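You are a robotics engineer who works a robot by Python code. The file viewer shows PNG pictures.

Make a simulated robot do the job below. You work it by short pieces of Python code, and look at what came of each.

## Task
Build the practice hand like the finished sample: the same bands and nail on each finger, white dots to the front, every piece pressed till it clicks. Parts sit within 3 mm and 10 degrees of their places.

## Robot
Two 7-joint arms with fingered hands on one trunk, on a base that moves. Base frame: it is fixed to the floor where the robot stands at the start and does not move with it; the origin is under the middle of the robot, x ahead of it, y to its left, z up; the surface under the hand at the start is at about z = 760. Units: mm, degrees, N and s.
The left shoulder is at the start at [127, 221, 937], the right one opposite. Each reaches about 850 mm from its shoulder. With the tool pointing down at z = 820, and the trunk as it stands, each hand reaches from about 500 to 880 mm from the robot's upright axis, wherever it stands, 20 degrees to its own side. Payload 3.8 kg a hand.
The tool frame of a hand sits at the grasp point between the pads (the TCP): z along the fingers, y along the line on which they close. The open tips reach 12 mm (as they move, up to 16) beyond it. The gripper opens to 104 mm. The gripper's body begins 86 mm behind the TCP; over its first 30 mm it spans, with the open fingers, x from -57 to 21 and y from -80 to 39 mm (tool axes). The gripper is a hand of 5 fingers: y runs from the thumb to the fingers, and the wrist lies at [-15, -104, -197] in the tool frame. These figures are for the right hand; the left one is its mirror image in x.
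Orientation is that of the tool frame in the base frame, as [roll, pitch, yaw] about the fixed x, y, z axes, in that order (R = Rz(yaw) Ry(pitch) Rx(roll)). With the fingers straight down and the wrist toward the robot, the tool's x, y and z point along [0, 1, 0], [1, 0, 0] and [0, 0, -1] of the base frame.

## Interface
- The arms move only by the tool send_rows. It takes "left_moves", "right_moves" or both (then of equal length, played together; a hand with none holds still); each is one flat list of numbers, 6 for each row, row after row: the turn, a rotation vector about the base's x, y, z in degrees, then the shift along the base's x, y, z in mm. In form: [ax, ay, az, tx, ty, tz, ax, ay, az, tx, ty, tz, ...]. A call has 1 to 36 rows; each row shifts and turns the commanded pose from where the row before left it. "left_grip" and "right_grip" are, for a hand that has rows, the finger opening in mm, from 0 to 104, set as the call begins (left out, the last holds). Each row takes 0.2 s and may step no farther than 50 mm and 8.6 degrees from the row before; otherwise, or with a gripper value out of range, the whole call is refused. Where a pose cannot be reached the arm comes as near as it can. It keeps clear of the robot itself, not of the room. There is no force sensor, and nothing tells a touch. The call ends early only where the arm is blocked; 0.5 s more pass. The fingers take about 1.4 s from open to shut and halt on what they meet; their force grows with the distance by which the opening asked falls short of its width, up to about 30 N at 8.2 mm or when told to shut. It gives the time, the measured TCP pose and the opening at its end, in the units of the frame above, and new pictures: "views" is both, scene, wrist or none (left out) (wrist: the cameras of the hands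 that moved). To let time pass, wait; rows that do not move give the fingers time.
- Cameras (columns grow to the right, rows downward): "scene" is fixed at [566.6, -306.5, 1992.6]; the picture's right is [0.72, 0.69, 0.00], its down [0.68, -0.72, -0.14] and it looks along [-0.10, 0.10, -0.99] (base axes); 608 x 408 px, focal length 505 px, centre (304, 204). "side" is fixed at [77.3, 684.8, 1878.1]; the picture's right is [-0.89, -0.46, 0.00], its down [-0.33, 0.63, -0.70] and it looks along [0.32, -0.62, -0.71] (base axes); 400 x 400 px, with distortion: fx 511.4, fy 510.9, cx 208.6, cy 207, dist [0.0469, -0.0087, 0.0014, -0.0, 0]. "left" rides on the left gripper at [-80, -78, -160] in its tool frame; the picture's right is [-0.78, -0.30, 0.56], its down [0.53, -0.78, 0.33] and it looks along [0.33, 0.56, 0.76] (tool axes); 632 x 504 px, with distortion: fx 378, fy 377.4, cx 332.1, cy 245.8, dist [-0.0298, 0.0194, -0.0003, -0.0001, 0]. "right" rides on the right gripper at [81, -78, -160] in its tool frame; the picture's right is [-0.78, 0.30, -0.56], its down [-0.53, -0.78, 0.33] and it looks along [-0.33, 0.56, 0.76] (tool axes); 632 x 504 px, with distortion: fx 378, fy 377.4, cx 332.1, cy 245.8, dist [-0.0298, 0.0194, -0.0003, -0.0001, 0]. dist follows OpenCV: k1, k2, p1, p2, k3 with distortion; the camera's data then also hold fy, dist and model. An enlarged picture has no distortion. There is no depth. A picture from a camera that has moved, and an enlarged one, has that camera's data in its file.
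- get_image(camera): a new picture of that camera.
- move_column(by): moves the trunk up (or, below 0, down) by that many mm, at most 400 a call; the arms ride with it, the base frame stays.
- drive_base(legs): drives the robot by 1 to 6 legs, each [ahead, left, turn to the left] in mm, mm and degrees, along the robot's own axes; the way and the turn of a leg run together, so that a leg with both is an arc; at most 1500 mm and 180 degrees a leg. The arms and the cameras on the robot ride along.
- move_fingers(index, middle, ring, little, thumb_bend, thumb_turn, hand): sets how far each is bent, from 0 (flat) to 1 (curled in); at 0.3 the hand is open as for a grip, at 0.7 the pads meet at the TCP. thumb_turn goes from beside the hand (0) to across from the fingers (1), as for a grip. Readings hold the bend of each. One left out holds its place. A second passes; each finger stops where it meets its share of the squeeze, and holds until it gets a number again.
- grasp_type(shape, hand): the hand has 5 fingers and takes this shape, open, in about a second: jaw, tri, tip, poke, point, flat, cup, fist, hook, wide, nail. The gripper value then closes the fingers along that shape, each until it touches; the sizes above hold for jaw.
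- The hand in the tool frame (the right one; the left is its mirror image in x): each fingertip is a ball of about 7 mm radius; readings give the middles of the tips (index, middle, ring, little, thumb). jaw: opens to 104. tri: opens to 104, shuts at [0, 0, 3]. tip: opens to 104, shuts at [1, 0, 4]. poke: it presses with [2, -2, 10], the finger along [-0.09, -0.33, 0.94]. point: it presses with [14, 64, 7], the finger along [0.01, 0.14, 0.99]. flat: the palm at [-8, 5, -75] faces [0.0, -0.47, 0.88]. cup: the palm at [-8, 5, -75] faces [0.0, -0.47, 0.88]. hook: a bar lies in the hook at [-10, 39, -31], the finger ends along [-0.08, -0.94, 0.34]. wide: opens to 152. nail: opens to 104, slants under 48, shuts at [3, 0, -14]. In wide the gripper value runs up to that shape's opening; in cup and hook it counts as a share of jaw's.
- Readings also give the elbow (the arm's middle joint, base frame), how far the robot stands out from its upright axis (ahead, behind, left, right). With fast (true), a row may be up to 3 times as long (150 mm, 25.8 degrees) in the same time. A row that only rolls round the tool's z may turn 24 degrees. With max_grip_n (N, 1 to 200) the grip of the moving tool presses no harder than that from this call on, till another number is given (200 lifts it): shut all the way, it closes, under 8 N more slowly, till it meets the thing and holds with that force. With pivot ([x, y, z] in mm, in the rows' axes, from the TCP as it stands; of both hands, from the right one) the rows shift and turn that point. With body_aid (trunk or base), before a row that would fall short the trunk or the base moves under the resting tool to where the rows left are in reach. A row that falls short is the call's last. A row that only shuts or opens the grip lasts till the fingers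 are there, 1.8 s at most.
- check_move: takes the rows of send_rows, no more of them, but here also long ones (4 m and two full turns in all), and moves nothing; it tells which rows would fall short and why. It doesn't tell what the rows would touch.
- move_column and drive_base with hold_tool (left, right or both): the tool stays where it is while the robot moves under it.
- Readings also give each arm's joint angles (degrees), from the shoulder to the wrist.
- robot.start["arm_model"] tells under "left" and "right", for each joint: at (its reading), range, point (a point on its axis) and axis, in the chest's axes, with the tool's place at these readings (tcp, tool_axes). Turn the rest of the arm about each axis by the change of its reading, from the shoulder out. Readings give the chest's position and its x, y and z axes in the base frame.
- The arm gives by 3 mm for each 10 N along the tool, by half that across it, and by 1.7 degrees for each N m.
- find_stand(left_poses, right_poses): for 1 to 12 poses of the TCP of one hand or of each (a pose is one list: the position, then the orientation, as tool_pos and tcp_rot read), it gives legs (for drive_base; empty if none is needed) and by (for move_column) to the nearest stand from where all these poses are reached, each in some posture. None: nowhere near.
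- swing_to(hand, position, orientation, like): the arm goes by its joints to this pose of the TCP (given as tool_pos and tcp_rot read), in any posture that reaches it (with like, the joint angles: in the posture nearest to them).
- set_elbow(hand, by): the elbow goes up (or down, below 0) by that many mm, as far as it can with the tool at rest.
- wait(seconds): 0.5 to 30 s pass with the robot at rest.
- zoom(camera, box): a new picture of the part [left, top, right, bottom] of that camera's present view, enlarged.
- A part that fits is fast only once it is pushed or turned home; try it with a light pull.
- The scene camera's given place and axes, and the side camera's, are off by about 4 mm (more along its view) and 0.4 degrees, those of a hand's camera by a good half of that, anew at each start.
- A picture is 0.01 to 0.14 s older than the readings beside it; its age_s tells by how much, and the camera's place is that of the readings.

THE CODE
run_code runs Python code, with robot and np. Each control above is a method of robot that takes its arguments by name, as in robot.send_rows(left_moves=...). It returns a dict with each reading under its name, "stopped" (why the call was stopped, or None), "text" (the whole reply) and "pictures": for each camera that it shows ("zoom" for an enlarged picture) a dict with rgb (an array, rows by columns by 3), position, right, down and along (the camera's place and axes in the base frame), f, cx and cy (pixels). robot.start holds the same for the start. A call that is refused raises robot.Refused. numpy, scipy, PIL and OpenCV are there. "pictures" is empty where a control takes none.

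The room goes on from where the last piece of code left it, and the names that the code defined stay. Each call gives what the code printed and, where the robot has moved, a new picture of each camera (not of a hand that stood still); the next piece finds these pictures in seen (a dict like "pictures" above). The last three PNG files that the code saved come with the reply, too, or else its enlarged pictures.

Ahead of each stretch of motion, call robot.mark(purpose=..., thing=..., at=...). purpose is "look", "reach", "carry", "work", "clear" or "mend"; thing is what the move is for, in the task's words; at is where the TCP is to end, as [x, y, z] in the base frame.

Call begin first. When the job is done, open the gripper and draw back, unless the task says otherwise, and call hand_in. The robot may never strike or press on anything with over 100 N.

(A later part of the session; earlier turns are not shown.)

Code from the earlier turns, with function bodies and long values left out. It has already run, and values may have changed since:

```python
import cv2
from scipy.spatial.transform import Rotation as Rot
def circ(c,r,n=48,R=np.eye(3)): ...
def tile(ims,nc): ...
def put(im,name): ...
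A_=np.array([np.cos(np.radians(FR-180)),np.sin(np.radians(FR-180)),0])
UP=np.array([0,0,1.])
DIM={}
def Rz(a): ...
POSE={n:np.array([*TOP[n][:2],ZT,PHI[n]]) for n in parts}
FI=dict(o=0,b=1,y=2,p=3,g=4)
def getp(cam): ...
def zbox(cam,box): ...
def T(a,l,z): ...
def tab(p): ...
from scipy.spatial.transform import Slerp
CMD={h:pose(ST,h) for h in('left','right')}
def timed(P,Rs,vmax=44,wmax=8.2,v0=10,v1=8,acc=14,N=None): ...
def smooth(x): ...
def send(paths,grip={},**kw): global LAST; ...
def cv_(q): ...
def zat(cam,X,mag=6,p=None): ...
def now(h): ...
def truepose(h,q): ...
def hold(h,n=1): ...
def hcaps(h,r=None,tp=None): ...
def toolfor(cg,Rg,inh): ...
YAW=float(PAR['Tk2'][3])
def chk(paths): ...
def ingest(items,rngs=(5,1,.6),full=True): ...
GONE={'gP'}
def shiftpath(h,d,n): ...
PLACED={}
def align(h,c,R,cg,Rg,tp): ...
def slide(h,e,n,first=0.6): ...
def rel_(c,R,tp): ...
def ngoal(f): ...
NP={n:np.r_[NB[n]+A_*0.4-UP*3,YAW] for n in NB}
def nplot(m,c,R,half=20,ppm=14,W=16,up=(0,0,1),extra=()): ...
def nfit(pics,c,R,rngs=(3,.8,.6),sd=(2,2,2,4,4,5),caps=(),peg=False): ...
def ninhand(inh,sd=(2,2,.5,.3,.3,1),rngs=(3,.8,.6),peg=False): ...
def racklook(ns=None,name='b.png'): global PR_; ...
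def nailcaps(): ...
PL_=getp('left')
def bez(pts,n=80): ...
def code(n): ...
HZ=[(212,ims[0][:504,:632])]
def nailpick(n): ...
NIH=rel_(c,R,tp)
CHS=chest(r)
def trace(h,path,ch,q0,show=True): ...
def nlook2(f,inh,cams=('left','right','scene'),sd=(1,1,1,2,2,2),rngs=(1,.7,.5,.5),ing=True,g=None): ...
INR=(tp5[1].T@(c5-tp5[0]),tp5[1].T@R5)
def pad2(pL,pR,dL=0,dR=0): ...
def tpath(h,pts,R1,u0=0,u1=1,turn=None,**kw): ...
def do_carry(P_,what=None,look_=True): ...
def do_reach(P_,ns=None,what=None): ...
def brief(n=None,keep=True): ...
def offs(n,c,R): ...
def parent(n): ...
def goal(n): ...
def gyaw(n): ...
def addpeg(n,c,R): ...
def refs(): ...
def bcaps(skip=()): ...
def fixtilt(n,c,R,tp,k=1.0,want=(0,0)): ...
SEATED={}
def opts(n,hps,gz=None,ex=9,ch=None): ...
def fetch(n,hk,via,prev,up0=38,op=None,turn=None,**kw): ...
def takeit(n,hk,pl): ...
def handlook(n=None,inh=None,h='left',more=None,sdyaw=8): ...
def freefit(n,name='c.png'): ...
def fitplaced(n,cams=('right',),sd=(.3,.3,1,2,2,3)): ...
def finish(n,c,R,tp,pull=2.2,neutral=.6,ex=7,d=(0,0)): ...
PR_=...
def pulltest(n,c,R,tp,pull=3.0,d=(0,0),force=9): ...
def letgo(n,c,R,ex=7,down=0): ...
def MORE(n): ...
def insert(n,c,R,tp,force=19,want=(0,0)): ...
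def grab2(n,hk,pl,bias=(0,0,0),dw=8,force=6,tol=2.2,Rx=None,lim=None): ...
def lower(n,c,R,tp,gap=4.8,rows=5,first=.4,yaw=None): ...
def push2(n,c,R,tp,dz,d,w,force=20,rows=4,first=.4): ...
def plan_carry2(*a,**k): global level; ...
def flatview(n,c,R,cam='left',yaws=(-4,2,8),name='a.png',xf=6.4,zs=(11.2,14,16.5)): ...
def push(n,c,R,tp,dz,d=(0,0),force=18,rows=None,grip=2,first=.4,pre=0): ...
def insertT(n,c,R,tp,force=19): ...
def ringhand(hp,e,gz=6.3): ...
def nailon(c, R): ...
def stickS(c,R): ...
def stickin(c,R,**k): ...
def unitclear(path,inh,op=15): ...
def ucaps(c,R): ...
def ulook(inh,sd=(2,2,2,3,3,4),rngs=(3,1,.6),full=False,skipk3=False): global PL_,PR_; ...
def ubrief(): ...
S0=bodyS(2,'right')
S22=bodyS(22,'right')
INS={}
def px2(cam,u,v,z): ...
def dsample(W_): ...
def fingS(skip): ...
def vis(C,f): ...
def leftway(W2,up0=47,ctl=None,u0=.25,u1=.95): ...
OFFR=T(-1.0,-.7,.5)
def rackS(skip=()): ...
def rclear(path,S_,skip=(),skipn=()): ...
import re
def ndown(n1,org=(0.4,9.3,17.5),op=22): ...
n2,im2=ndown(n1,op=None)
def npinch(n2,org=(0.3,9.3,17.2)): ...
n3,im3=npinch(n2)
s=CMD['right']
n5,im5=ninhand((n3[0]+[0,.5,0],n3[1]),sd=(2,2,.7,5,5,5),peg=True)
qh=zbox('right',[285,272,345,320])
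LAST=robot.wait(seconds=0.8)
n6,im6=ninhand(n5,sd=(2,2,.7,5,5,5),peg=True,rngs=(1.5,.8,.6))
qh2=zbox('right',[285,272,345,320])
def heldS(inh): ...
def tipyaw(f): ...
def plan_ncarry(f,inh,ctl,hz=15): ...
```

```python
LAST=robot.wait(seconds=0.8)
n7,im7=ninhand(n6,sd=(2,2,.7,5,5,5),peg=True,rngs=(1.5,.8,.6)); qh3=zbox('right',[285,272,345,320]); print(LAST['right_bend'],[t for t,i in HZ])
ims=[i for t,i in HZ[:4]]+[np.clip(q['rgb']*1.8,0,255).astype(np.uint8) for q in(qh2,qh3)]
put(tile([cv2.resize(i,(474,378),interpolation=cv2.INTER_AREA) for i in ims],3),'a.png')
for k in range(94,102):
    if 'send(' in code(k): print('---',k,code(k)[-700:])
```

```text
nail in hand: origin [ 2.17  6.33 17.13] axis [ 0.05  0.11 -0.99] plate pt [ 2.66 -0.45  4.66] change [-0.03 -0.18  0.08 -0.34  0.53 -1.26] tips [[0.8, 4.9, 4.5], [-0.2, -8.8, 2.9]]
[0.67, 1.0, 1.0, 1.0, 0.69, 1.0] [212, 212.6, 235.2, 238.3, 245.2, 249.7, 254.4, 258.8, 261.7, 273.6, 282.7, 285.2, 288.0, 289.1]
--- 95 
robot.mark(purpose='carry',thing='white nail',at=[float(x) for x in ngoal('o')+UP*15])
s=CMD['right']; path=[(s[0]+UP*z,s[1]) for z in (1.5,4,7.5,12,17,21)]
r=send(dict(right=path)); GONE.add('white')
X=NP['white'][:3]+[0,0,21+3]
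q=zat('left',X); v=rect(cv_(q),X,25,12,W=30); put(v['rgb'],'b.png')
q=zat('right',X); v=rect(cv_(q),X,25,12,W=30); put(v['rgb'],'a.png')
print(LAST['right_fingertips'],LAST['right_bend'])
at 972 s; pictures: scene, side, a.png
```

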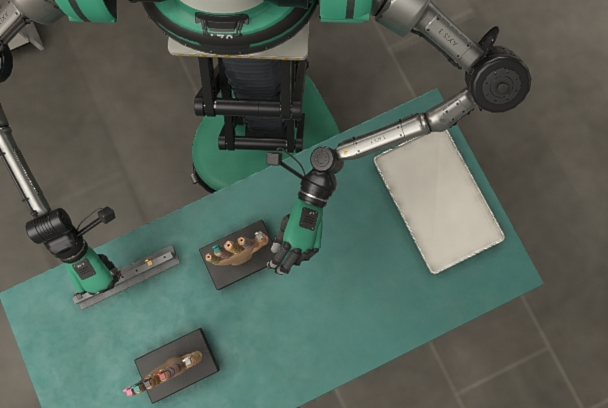

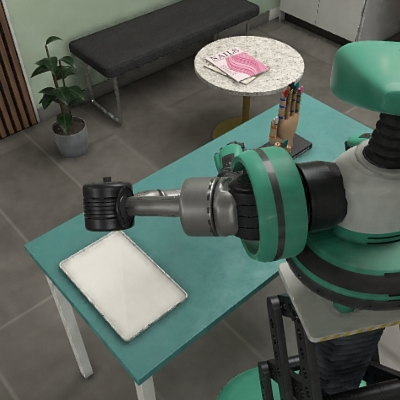

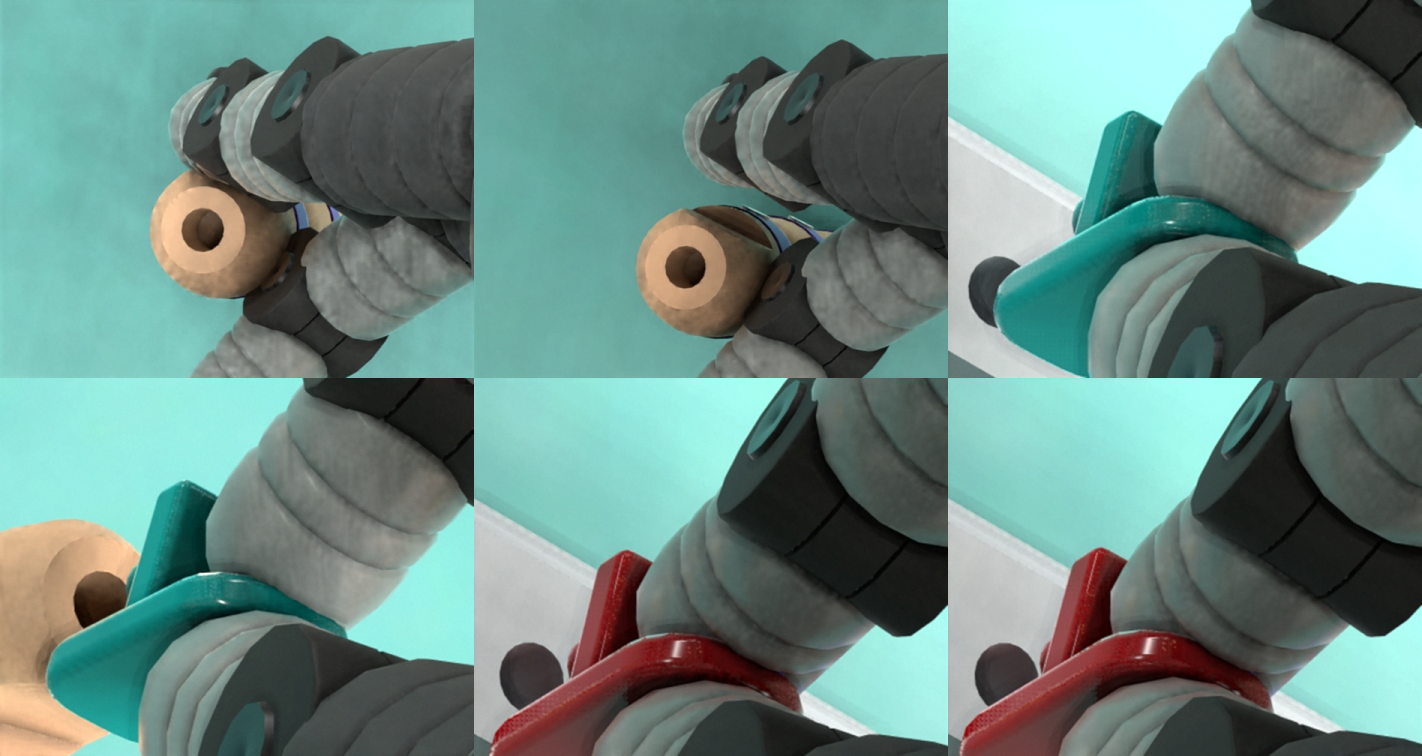

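```python
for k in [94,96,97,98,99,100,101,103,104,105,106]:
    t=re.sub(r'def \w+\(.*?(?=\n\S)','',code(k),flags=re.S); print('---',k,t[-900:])
print(LAST['text'][:1500])
```

```text
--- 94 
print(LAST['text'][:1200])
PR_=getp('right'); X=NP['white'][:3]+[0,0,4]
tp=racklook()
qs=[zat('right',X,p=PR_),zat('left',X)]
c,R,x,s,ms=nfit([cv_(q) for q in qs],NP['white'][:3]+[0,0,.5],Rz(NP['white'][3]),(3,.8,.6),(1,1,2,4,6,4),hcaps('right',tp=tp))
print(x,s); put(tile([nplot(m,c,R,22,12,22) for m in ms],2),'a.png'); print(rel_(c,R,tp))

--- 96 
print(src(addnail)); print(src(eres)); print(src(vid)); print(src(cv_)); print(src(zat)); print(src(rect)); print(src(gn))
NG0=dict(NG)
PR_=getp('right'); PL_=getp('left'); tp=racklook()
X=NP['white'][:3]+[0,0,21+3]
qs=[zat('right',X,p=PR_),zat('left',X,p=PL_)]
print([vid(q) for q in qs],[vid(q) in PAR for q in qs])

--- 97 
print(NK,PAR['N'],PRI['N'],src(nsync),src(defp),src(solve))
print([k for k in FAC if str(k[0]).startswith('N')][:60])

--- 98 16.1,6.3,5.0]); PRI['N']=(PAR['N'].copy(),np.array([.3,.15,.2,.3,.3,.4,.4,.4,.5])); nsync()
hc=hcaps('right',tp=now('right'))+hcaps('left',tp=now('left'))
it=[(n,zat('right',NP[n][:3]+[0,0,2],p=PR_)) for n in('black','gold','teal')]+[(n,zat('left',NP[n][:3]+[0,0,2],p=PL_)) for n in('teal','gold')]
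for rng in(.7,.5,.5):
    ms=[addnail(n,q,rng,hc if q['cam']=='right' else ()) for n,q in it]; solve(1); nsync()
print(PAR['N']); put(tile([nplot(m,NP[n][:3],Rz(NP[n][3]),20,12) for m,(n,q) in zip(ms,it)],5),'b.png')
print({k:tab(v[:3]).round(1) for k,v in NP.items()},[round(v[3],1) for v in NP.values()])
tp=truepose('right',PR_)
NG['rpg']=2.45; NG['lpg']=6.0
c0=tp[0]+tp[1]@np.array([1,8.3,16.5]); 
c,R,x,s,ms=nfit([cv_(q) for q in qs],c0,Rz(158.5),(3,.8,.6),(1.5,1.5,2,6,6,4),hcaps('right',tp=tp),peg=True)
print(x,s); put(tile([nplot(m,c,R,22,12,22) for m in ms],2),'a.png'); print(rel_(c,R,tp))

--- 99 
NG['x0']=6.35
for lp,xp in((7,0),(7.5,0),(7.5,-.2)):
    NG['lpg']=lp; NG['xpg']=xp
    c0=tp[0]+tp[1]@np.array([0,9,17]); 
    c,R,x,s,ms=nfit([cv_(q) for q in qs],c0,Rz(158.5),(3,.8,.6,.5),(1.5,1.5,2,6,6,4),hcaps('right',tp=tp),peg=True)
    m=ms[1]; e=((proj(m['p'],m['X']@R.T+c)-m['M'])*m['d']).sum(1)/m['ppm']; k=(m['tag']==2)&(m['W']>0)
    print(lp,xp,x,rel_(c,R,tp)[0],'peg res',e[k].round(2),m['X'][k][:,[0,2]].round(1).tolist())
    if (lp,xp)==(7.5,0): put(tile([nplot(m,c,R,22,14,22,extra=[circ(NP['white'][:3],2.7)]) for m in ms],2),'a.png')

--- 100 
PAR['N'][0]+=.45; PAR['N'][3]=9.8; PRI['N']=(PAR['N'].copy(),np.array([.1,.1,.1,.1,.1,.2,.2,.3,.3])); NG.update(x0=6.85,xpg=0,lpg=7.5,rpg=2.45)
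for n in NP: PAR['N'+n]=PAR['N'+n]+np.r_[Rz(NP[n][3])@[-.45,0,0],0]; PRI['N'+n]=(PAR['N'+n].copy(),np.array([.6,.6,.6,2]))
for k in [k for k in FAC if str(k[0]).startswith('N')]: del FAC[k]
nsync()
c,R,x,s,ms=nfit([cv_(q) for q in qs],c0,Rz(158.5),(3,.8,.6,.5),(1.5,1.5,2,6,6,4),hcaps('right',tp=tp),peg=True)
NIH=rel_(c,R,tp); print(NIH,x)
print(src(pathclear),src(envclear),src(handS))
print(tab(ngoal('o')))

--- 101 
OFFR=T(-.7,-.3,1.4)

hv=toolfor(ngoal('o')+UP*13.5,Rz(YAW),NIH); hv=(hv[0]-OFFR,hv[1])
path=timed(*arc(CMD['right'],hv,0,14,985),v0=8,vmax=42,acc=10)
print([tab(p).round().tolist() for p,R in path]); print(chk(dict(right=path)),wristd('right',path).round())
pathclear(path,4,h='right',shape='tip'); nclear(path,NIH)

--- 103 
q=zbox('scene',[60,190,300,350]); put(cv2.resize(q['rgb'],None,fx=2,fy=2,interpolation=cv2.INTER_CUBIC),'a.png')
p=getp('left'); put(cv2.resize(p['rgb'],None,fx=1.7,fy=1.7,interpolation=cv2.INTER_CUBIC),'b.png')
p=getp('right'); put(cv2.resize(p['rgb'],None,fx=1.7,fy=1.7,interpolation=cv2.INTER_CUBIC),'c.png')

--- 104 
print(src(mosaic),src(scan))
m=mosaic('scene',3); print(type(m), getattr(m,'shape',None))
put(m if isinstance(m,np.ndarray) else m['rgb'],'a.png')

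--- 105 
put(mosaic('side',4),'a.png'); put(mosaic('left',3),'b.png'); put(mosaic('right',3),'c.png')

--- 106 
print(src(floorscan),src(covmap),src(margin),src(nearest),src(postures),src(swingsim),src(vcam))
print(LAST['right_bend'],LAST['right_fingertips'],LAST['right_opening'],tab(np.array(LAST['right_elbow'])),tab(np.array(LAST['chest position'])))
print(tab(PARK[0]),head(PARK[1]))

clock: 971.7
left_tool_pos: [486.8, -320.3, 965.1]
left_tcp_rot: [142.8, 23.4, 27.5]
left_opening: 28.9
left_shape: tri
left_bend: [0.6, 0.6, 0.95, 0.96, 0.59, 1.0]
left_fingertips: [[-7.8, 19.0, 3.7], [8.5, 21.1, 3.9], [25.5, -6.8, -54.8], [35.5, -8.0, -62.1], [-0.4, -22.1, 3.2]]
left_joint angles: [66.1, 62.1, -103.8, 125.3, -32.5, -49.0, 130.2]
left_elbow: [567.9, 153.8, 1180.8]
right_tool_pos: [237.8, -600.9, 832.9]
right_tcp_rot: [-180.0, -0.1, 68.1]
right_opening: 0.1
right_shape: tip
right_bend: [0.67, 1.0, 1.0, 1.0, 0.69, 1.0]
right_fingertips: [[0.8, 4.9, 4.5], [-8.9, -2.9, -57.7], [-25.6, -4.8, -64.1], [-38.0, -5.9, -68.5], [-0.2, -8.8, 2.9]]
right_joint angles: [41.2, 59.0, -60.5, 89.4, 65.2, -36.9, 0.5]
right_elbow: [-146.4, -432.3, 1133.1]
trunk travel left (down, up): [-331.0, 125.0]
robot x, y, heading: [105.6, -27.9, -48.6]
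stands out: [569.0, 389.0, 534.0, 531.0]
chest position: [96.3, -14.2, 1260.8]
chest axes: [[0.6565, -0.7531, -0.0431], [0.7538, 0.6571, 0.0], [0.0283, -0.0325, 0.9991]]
at 972 s; pictures: none, as the robot has not moved
```

```python
path,ok=plan_ncarry('b',n7,[T(485,-400,950),T(462,-260,1100),T(490,-180,1092)],hz=16)
assert ok
send(dict(right=path))
n8,im8=ninhand(n7,sd=(2,2,.7,5,5,5),peg=True,rngs=(2,.8,.6))
c,R,tp=nlook2('b',n8,cams=('left','right'),sd=(1.5,1.5,1.5,4,4,4),rngs=(2,.8,.6,.5))
```

```text
[[442.0, -474.0, 825.0], [445.0, -469.0, 838.0], [450.0, -458.0, 856.0], [455.0, -442.0, 876.0], [460.0, -421.0, 900.0], [465.0, -399.0, 922.0], [469.0, -376.0, 944.0], [473.0, -352.0, 965.0], [477.0, -328.0, 985.0], [481.0, -302.0, 1004.0], [485.0, -276.0, 1022.0], [490.0, -248.0, 1037.0], [495.0, -223.0, 1047.0], [501.0, -201.0, 1052.0], [507.0, -182.0, 1050.0], [512.0, -172.0, 1040.0], [513.0, -170.0, 1030.0], [514.0, -170.0, 1023.0]]
['25rack', '30rack', '44rack', '56rack', '68rack', '89rack', '99rim', '98gT', '76gT', '56gT', '44gT', '23teal', '14teal', '14teal', '20yT', '15yT', '12yT', '6bT']
([63.0, 35.0, -68.0, 121.0, 41.0, -74.0, 50.0], [-6.0, -457.0, 1148.0])
right t 975.6 tab [ 504.78 -174.54 1037.4 ] head 1.3 err [-0.88 -1.21 -1.4 ] rot [ 0.01  0.25 -0.13] open 0.1 q [ 59.  34. -64. 121.  40. -77.  47.] chest z 1261.1
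nail in hand: origin [ 2.25  6.5  17.19] axis [ 0.01  0.13 -0.99] plate pt [2.2  0.04 4.54] change [-0.18 -0.08 -0.03 -2.24 -1.41  0.68] tips [[0.8, 4.9, 4.5], [0.3, -8.6, 3.3]]
Vleft[ 375.3 -199.2 1072. ] [ 0.11  2.01  0.4   0.06  0.08 -0.14]
Vright[ 345.4 -242.6 1193.7] [-1.58  0.81 -1.07  0.02  0.18  0.18]
nail off goal [-1.88 -0.39 14.68] peg end [-2.09 -0.15  7.19] turn [1.85 1.48 3.43] vs in-hand [-0.47  0.34 -0.95  0.36 -0.07  0.32] | tip top-goal [ 0.18 -0.19 -0.26] yaw 161.30565634412247 true-cmd [-2.83 -0.85  0.25] tips [[0.8, 4.9, 4.5], [0.3, -8.6, 3.3]]
>> nail off goal [-1.86 -0.4  14.63] peg end [-2.11 -0.11  7.14] turn [2.28 1.81 3.46] vs in-hand [-0.49  0.36 -1.   -0.08 -0.38  0.34] true-cmd [-2.83 -0.85  0.25]
at 976 s; pictures: scene, right, side, a.png, b.png
```

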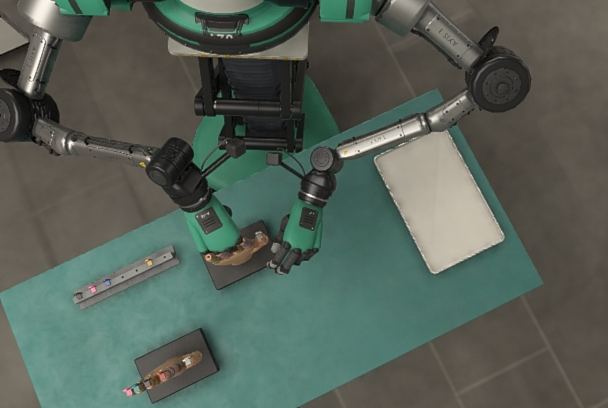

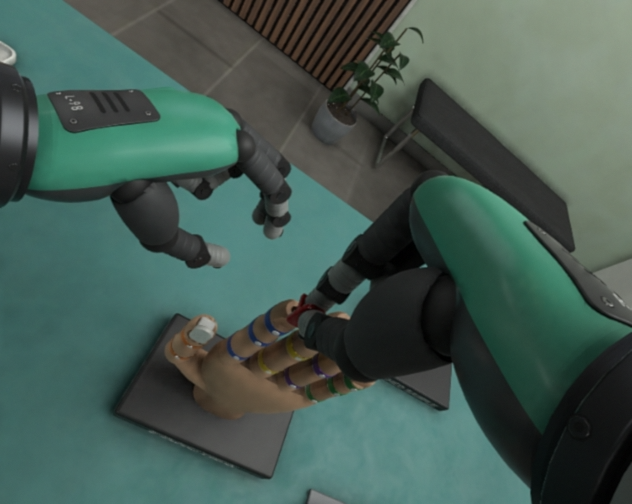

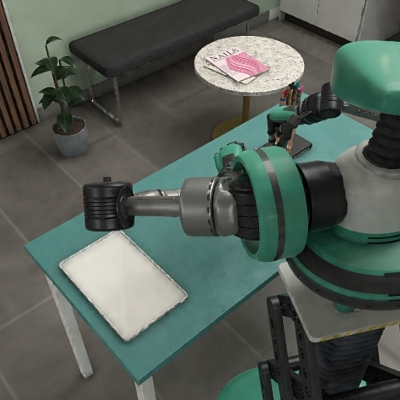

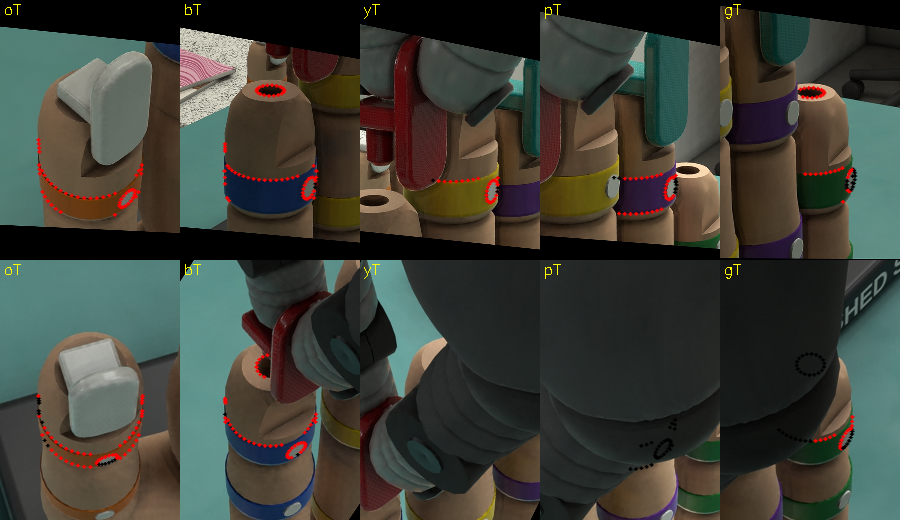

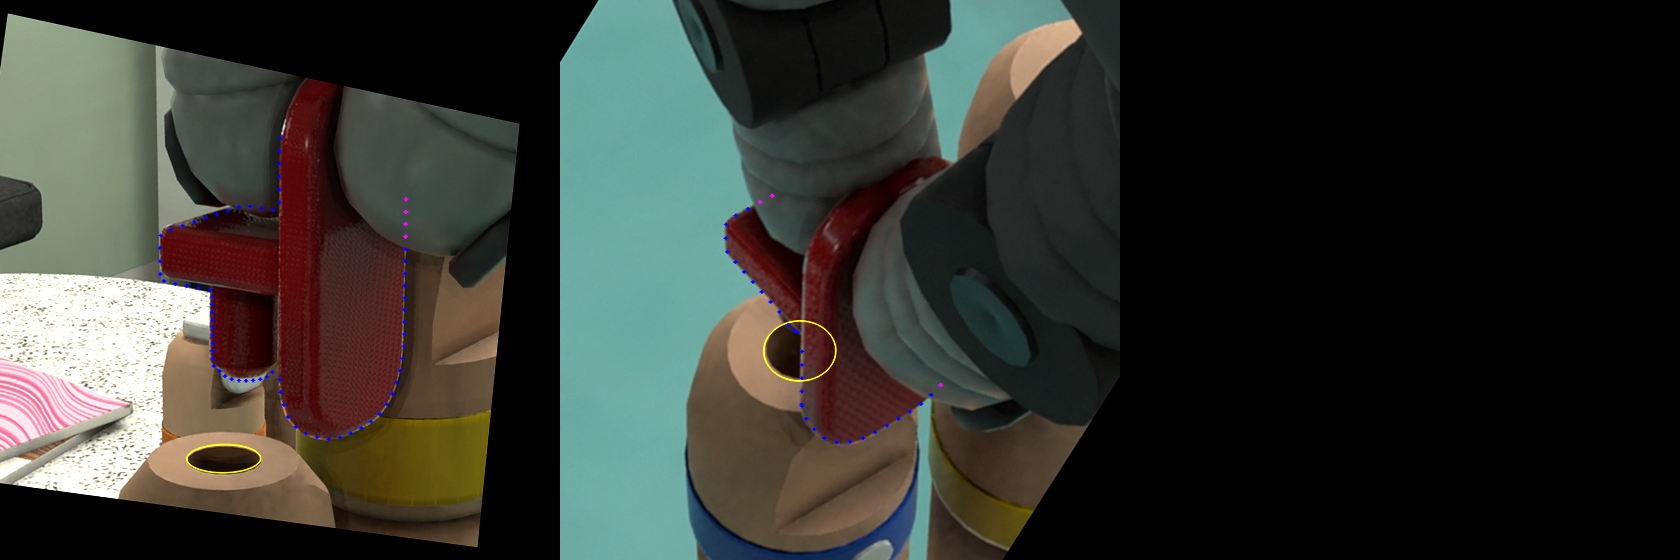

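```python
def ntop(f): return POSE[f+'T'][:3]+UP*DIM[f+'T']['L']
def nL(f,inh,**k):
    global PL_,PR_
    PL_=getp('left'); PR_=getp('right'); tp=now('right'); hc=hcaps('left',tp=now('left'))+hcaps('right',tp=tp); c,R=tp[0]+tp[1]@inh[0],tp[1]@inh[1]
    nc=[(c+R@np.array(x),r) for x,r in [([8.3,y,z],3.2) for y in(-4,0,4) for z in(-8,-4,0,4,8,12)]+[([x,y,2],3.5) for x in(-2,3) for y in(-3,3)]+[([0,0,z],3.2) for z in(-2,-5)]]
    it=[]
    for cam,p in(('left',PL_),('right',PR_)):
        for kk in refs()+[f+'M',f+'P']: it.append((kk,zat(cam,POSE[kk][:3]+UP*(DIM[kk]['L']*.5+3),p=p,mag=5.5),hc+nc+bcaps((kk,'k%d'%FI[kk[0]]))+nailcaps()))
    ingest(it,rngs=(4,1,.6),full=False)
    tp=truepose('right',PR_); c,R=tp[0]+tp[1]@inh[0],tp[1]@inh[1]; g=ntop(f)
    qs=[zat(cam,c+R@[4,0,0],p=p,mag=6) for cam,p in(('left',PL_),('right',PR_))]
    c,R,x,s,ms=nfit([cv_(q) for q in qs],c,R,k.get('rngs',(1.5,.8,.6,.5)),k.get('sd',(1,1,1,3,3,3)),hcaps('right',tp=tp)+nailcaps(),peg=k.get('peg',True)); w=np.degrees(Rot.from_matrix(R@Rz(POSE[f+'T'][3]).T).as_rotvec())
    print('>> nail off tip top',tab(c-g),'peg end',tab(c-R@UP*7.5-g),'turn',tab(w),'vs in-hand',x.round(2),'true-cmd',tab(tp[0]-CMD['right'][0]),'tips',np.array(LAST['right_fingertips'])[[0,4]].tolist())
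    put(tile([np.clip(nplot(m,c,R,20,14,18,extra=[circ(g,2.75)])*k.get('gain',1.3),0,255).astype(np.uint8) for m in ms],2),'b.png'); return c,R,tp
robot.mark(purpose='work',thing='red nail (press till it clicks)',at=[float(x) for x in tp[0]+ntop('b')-c])
inN=rel_(c,R,tp); e_=align('right',c,R,ntop('b')+UP*8.8-A_*0.4,Rz(POSE['bT'][3]),tp); print(tab(e_[0]-CMD['right'][0]))
send(dict(right=slide('right',e_,4,0.5))); c,R,tp=nL('b',inN)
```

```text
[ 1.03  1.09 -6.28]
right t 976.8 tab [ 505.88 -173.48 1030.3 ] head 0.5 err [-0.82 -1.24 -2.22] rot [-0.2   0.16  0.11] open 0.1 q [ 58.  33. -65. 122.  34. -78.  49.] chest z 1261.1
Vleft[ 375.4 -199.1 1072. ] [ 0.19  1.85  0.44  0.03  0.07 -0.13]
Vright[ 347.4 -232.2 1180.8] [-1.05  1.59 -1.74  0.02  0.17  0.15]
>> nail off tip top [-0.4   0.24  9.32] peg end [-0.41  0.42  1.82] turn [ 1.33  0.08 -0.59] vs in-hand [ 0.07 -0.07  0.17 -1.53 -0.18 -0.66] true-cmd [-2.8  -0.63  0.57] tips [[0.8, 4.9, 4.5], [0.3, -8.6, 3.3]]
at 977 s; pictures: scene, right, side, b.png
```

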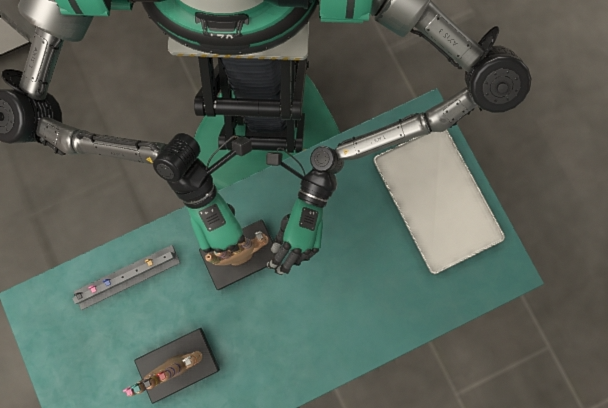

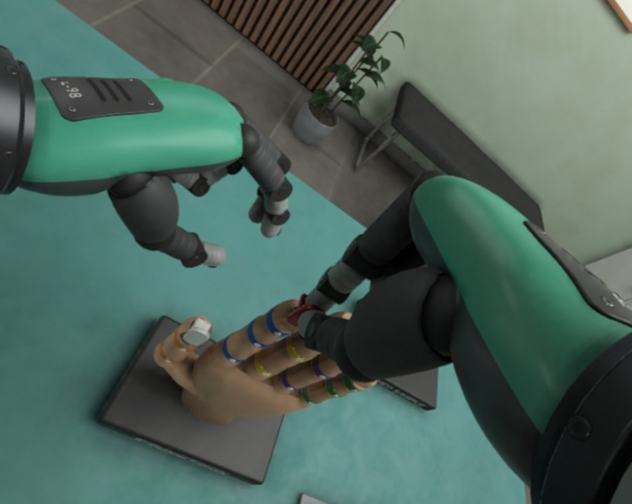

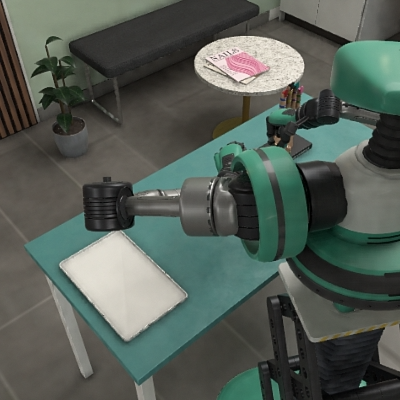

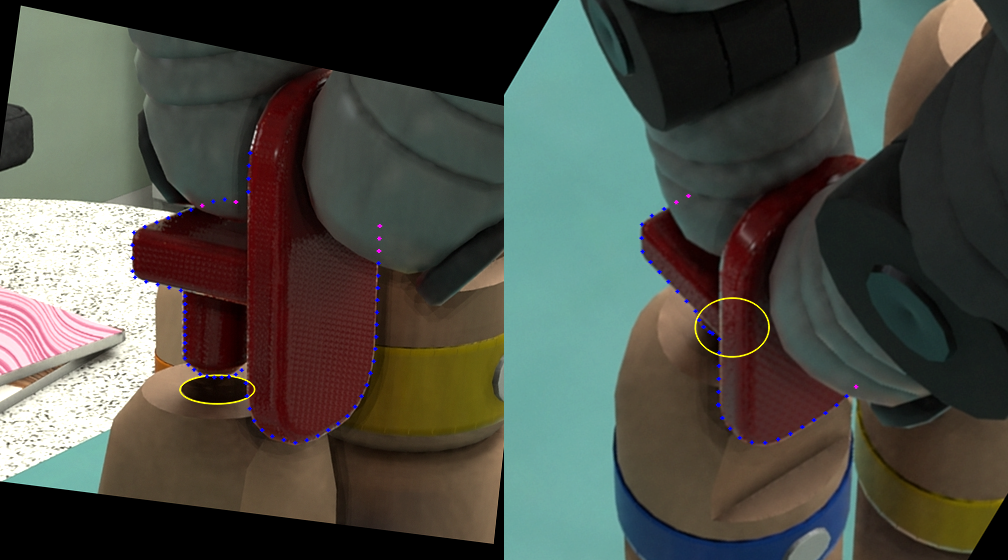

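```python
inN=rel_(c,R,tp); s=CMD['right']; d=T(.35,-.4,0)
send(dict(right=[(s[0]+d+UP*z_,s[1]) for z_ in(-.2,-1.2,-2.8,-4.5)])); c,R,tp=nL('b',inN)
```

```text
right t 977.9 tab [ 504.92 -174.06 1027.3 ] head 0.5 err [-2.13 -1.42 -0.72] rot [-0.1   0.16  0.11] open 0.1 q [ 58.  33. -66. 122.  34. -77.  49.] chest z 1261.1
Vleft[ 375.3 -199.2 1072. ] [ 0.15  1.87  0.4   0.04  0.06 -0.12]
Vright[ 346. -234. 1176.] [-1.54  0.09 -1.97  0.08  0.11  0.14]
>> nail off tip top [-0.13 -0.64  5.23] peg end [-0.37 -0.59 -2.26] turn [ 0.42  1.91 -0.88] vs in-hand [-0.23  0.04  0.3   0.9  -1.83 -0.29] true-cmd [-3.1  -1.08  0.69] tips [[0.6, 6.1, 4.7], [1.7, -8.3, 1.7]]
at 978 s; pictures: scene, right, side, b.png
```

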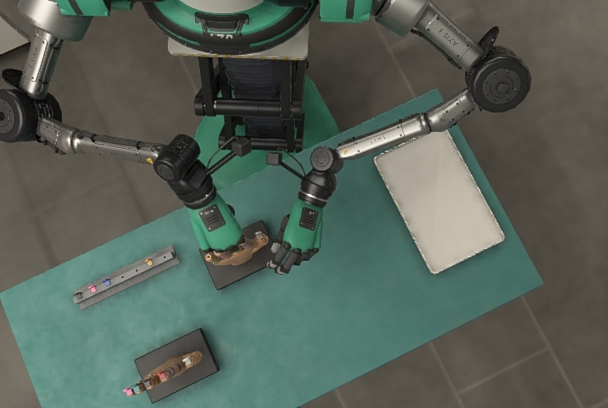

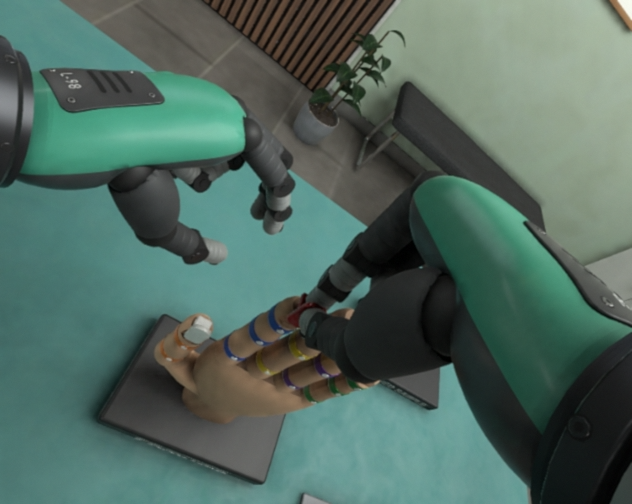

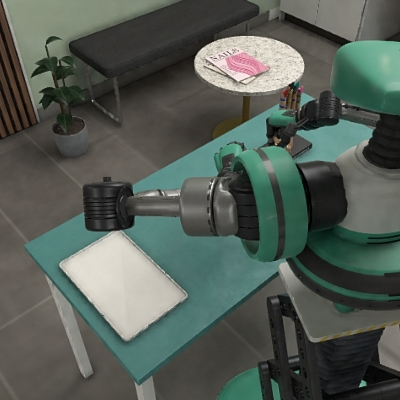

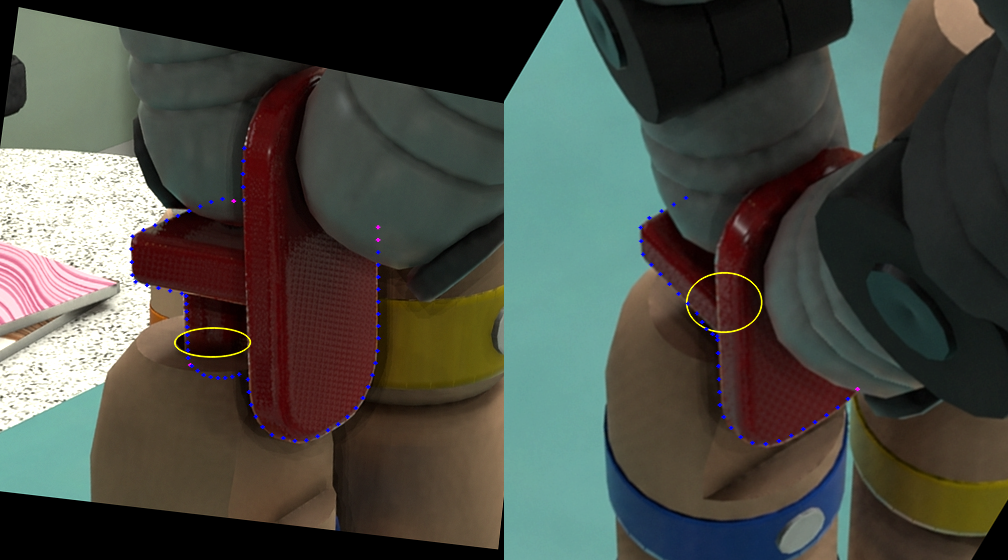

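```python
inN=rel_(c,R,tp); s=CMD['right']; d=T(0,.5,0)
send(dict(right=[(s[0]+d+UP*z_,s[1]) for z_ in(-1.5,-3.3,-5.2,-7,-8.7)])); c,R,tp=nL('b',(inN[0]-[0,0,1],inN[1]),sd=(1,1,2,3,3,3),rngs=(2,.8,.6,.5))
q=zat('left',ntop('b')+UP*2,mag=7); put(np.clip(q['rgb']*1.5,0,255).astype(np.uint8),'a.png')
```

```text
right t 979.2 tab [ 506.28 -173.12 1021.3 ] head 0.4 err [-0.77 -0.98  1.98] rot [-0.1  -0.24  0.  ] open 0.1 q [ 57.  33. -66. 122.  32. -76.  49.] chest z 1261.1
Vleft[ 375.  -198.8 1072.2] [ 0.93  1.63  0.19  0.01 -0.15 -0.04]
Vright[ 346.4 -231.7 1170.9] [-0.65  2.02 -1.4   0.14  0.02  0.24]
>> nail off tip top [ 0.12 -0.03 -0.15] peg end [-0.11 -0.09 -7.65] turn [-0.45  1.81 -0.51] vs in-hand [-0.24  0.36 -1.2   1.01 -0.39  0.26] true-cmd [-3.06 -0.67  4.15] tips [[0.6, 6.1, 4.7], [0.1, -7.4, 2.3]]
at 979 s; pictures: scene, right, side, b.png, a.png
```

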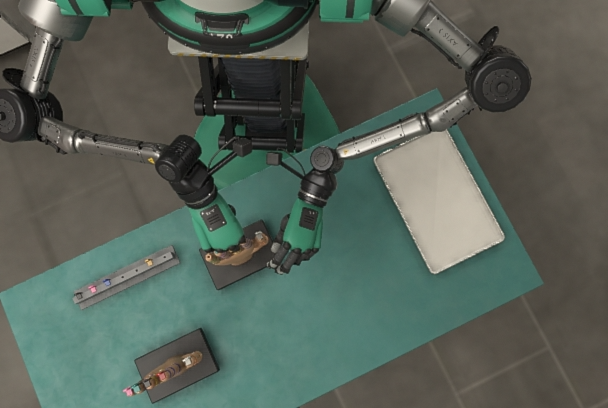

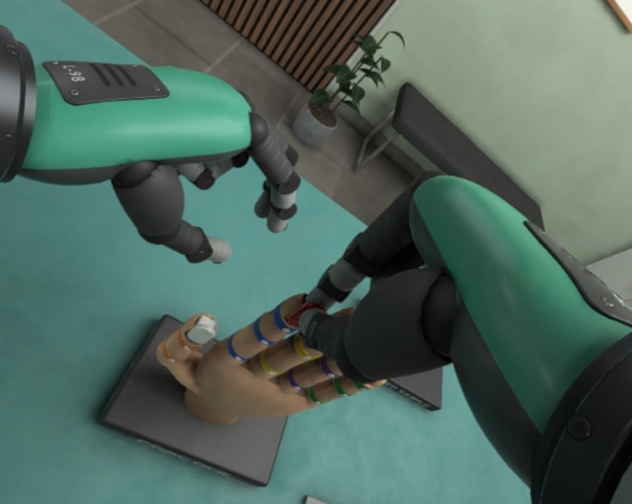

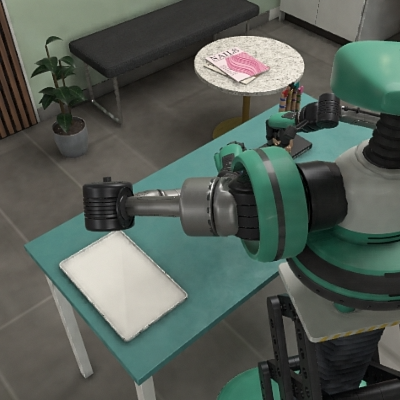

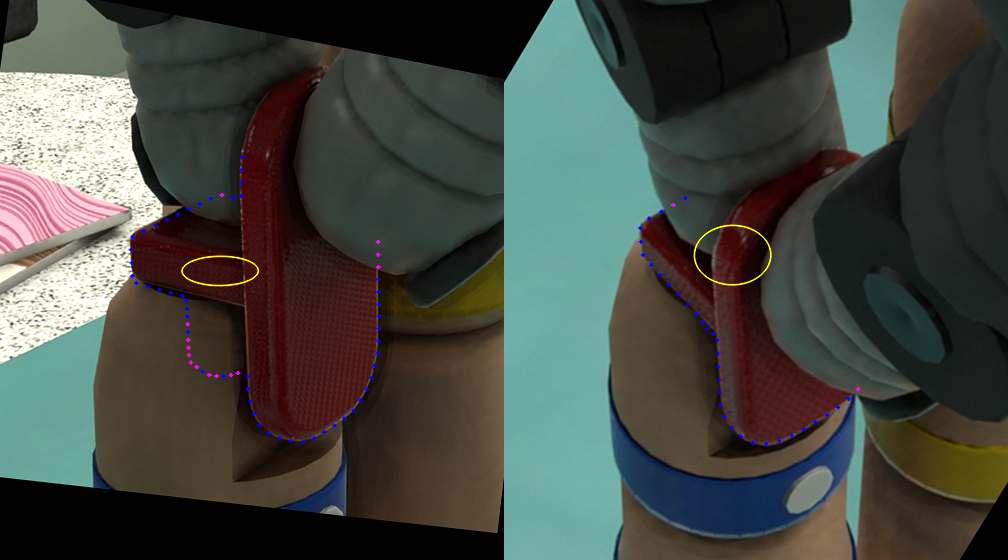

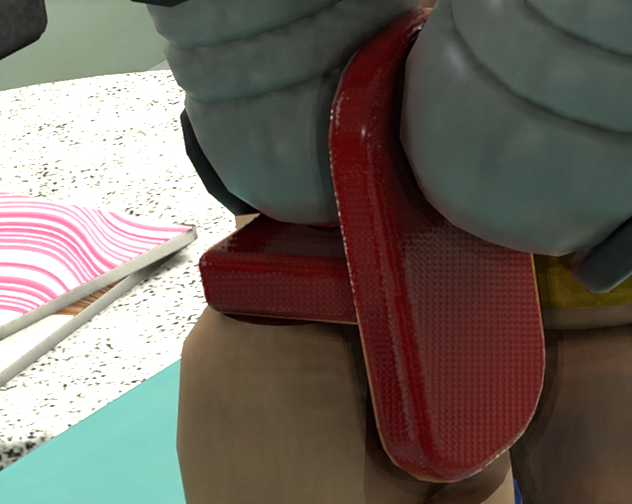

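```python
inN=rel_(c,R,tp); s=CMD['right']
send(dict(right=[(s[0]+UP*z_,s[1]) for z_ in(-1.6,-3.0,-3.0,0,2.6,4.8)])); c,R,tp=nL('b',(inN[0]+[0,0,.6],inN[1]),sd=(1,1,2,3,3,3),rngs=(2,.8,.6,.5))
q2=zat('left',ntop('b')+UP*2,mag=7); put(np.clip(tile([q['rgb'],q2['rgb']],2)*1.5,0,255).astype(np.uint8),'a.png')
```

```text
right t 980.6 tab [ 506.2  -173.47 1021.6 ] head 0.3 err [-0.85 -1.33 -2.52] rot [-0.2   0.16 -0.09] open 0.5 q [ 57.  33. -66. 122.  33. -77.  49.] chest z 1261.0
Vleft[ 375.4 -199.2 1072.1] [ 0.37  1.8   0.41  0.02  0.01 -0.09]
Vright[ 347.3 -232.6 1171.9] [-1.29  1.15 -1.28  0.08  0.13  0.19]
>> nail off tip top [-0.01 -0.06 -0.1 ] peg end [-0.23 -0.1  -7.59] turn [-0.3   1.68 -0.54] vs in-hand [ 0.38 -0.12  0.47 -0.23  0.63  0.09] true-cmd [-2.77 -0.77 -0.4 ] tips [[1.4, 5.6, 4.3], [0.7, -8.3, 2.5]]
at 981 s; pictures: scene, side, b.png, a.png
```

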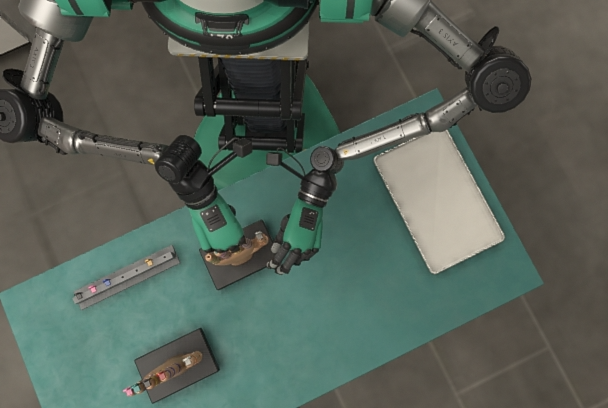

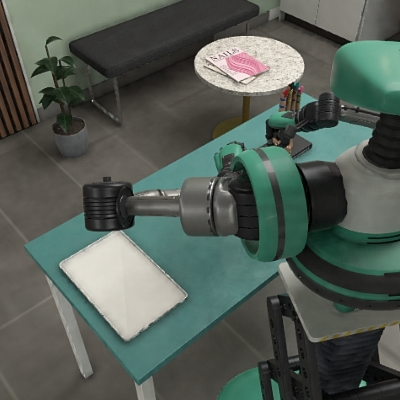

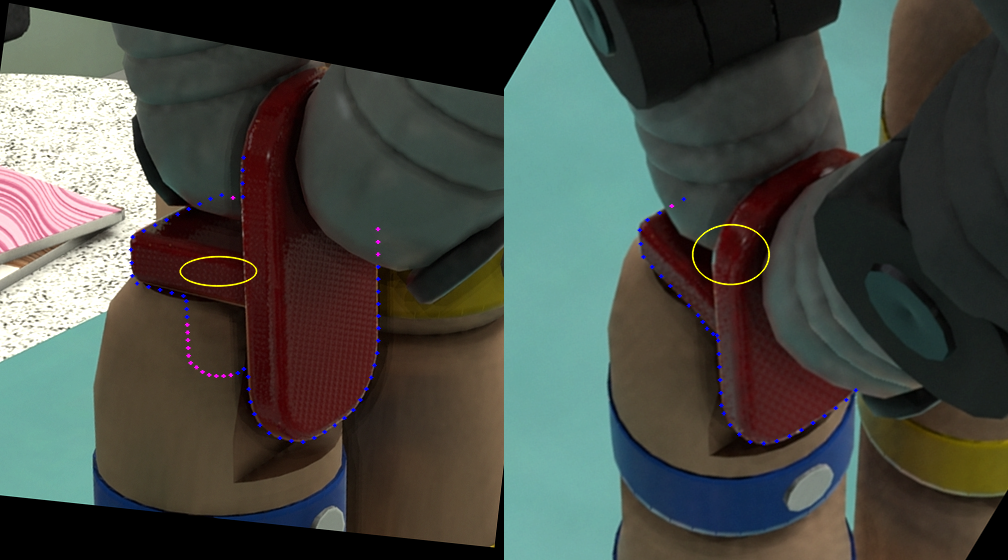

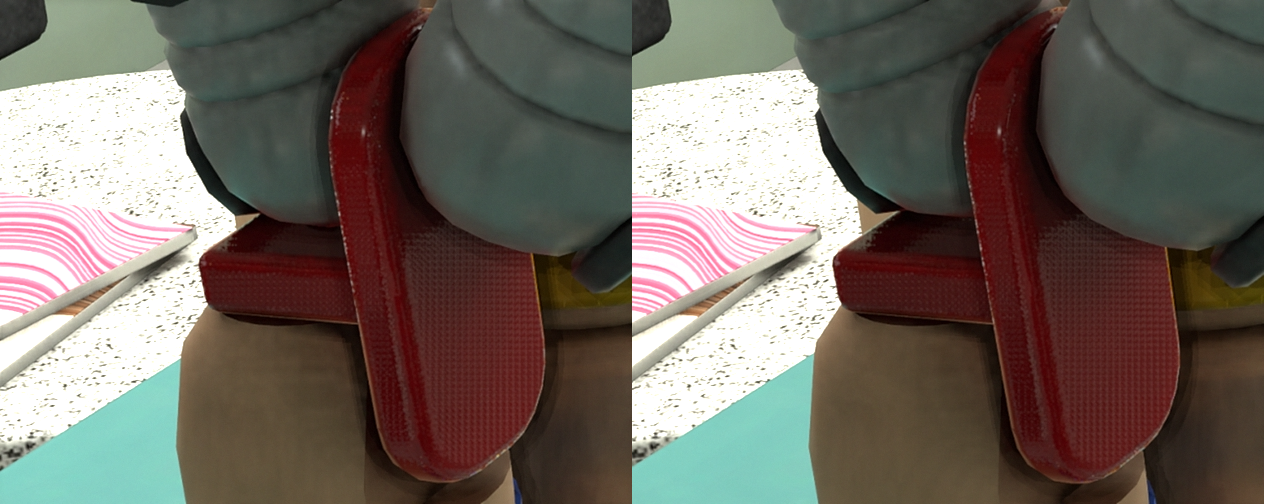

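```python
NSEAT={'red':(c,R)}
def nextnail(done,n,ctl,up0=26,op=22):
    PLACED[done]=True
    pk=nailpick(n); hov=(pk[0]+UP*24-OFFR,pk[1]); s=CMD['right']; a=s[0]+UP*up0
    X=np.r_[np.linspace(s[0],a,20)[:-1],bez([a,a+UP*30]+ctl+[hov[0]+UP*45,hov[0]+UP*15,hov[0]])]; d=np.r_[0,np.cumsum(np.linalg.norm(np.diff(X,axis=0),axis=1))]; u=smooth(np.clip((d/d[-1]-.1)/.7,0,1))
    path=timed(X,Slerp([0,1],Rot.from_matrix([s[1],hov[1]]))(u).as_matrix(),vmax=42,v0=7,v1=7,acc=9)
    print([tab(x[0]).round().tolist() for x in path]); rclear(path,S22); return dict(path=path,ok=chk(dict(right=path)),pk=pk,n=n,done=done,op=op)
def gonext(P_):
    assert P_['ok']; n=P_['n']
    robot.mark(purpose='clear',thing=P_['done']+' nail',at=[float(x) for x in CMD['right'][0]+UP*26])
    send(dict(right=hold('right')),dict(right=P_['op'])); f=np.array(LAST['right_fingertips'])[[0,4]]; print(f.tolist()); assert f[0,1]-f[1,1]>30
    robot.mark(purpose='reach',thing=n+' nail',at=[float(x) for x in P_['pk'][0]])
    send(dict(right=P_['path'])); tp=racklook()
    n0=rel_(NP[n][:3],Rz(NP[n][3]),tp); print(n0[0]); n1,im1=ninhand(n0,sd=(2,2,.15,.3,.3,1)); put(im1,'a.png'); return n1
P_=nextnail('red','black',[T(480,-260,1100),T(440,-500,1000)])
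```

```text
[[507.0, -172.0, 1035.0], [507.0, -173.0, 1055.0], [500.0, -198.0, 1067.0], [492.0, -234.0, 1066.0], [484.0, -274.0, 1058.0], [476.0, -313.0, 1046.0], [469.0, -351.0, 1031.0], [463.0, -388.0, 1014.0], [457.0, -424.0, 994.0], [451.0, -459.0, 973.0], [446.0, -493.0, 949.0], [442.0, -524.0, 924.0], [439.0, -548.0, 900.0], [437.0, -567.0, 878.0], [435.0, -578.0, 859.0], [435.0, -584.0, 844.0], [435.0, -585.0, 834.0]]
['7red', '14red', '29yT', '29teal', '32teal', '58teal', '86gT', '99rim', '99rim', '99rim', '99rim', '99rim', '81rack', '61rack', '42rack', '28rack', '19rack']
at 981 s; pictures: scene, side
```

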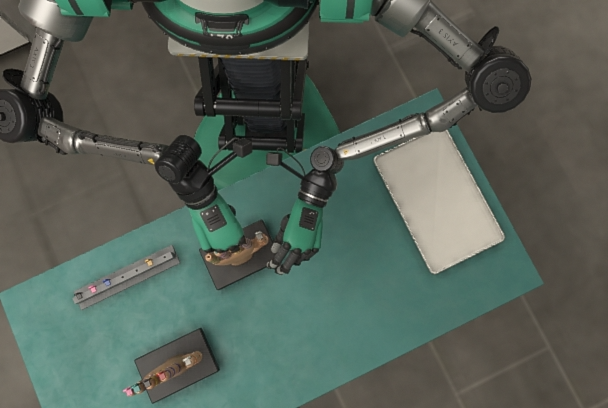

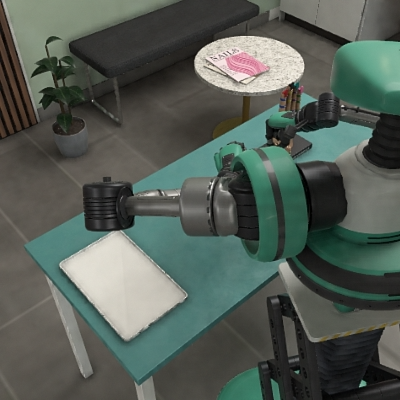

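```python
n1=gonext(P_)
q=zat('left',ntop('b')+UP*2,mag=5); put(np.clip(q['rgb']*1.3,0,255).astype(np.uint8),'c.png')
```

```text
right t 982.1 tab [ 506.85 -172.37 1023.9 ] head 0.4 err [-0.2  -0.23 -0.22] rot [-0.2   0.06  0.  ] open 22.0 q [ 57.  33. -66. 122.  33. -77.  49.] chest z 1261.1
[[-0.4, 17.8, 4.0], [0.6, -19.3, 3.4]]
right t 986.0 tab [ 433.29 -586.51  833.7 ] head -1.0 err [-1.33 -1.28 -0.65] rot [0.  0.1 0.2] open 22.0 q [ 44.  53. -52.  65.  86. -42. -32.] chest z 1260.9
Vright[ 155.  -597.1  993.5] [ 0.47 -0.75  0.24  0.03  0.05  0.01] true-cmd [-1.64 -0.73  0.23]
[ 0.43  9.82 40.99]
nail in hand: origin [ 0.42  9.83 41.03] axis [ 0. -0. -1.] plate pt [ 0.1   1.77 29.34] change [-0.    0.01 -0.05  0.08  0.1   0.28] tips [[-0.4, 17.8, 4.0], [0.6, -19.3, 3.4]]
at 986 s; pictures: scene, right, side, b.png, a.png, c.png
```

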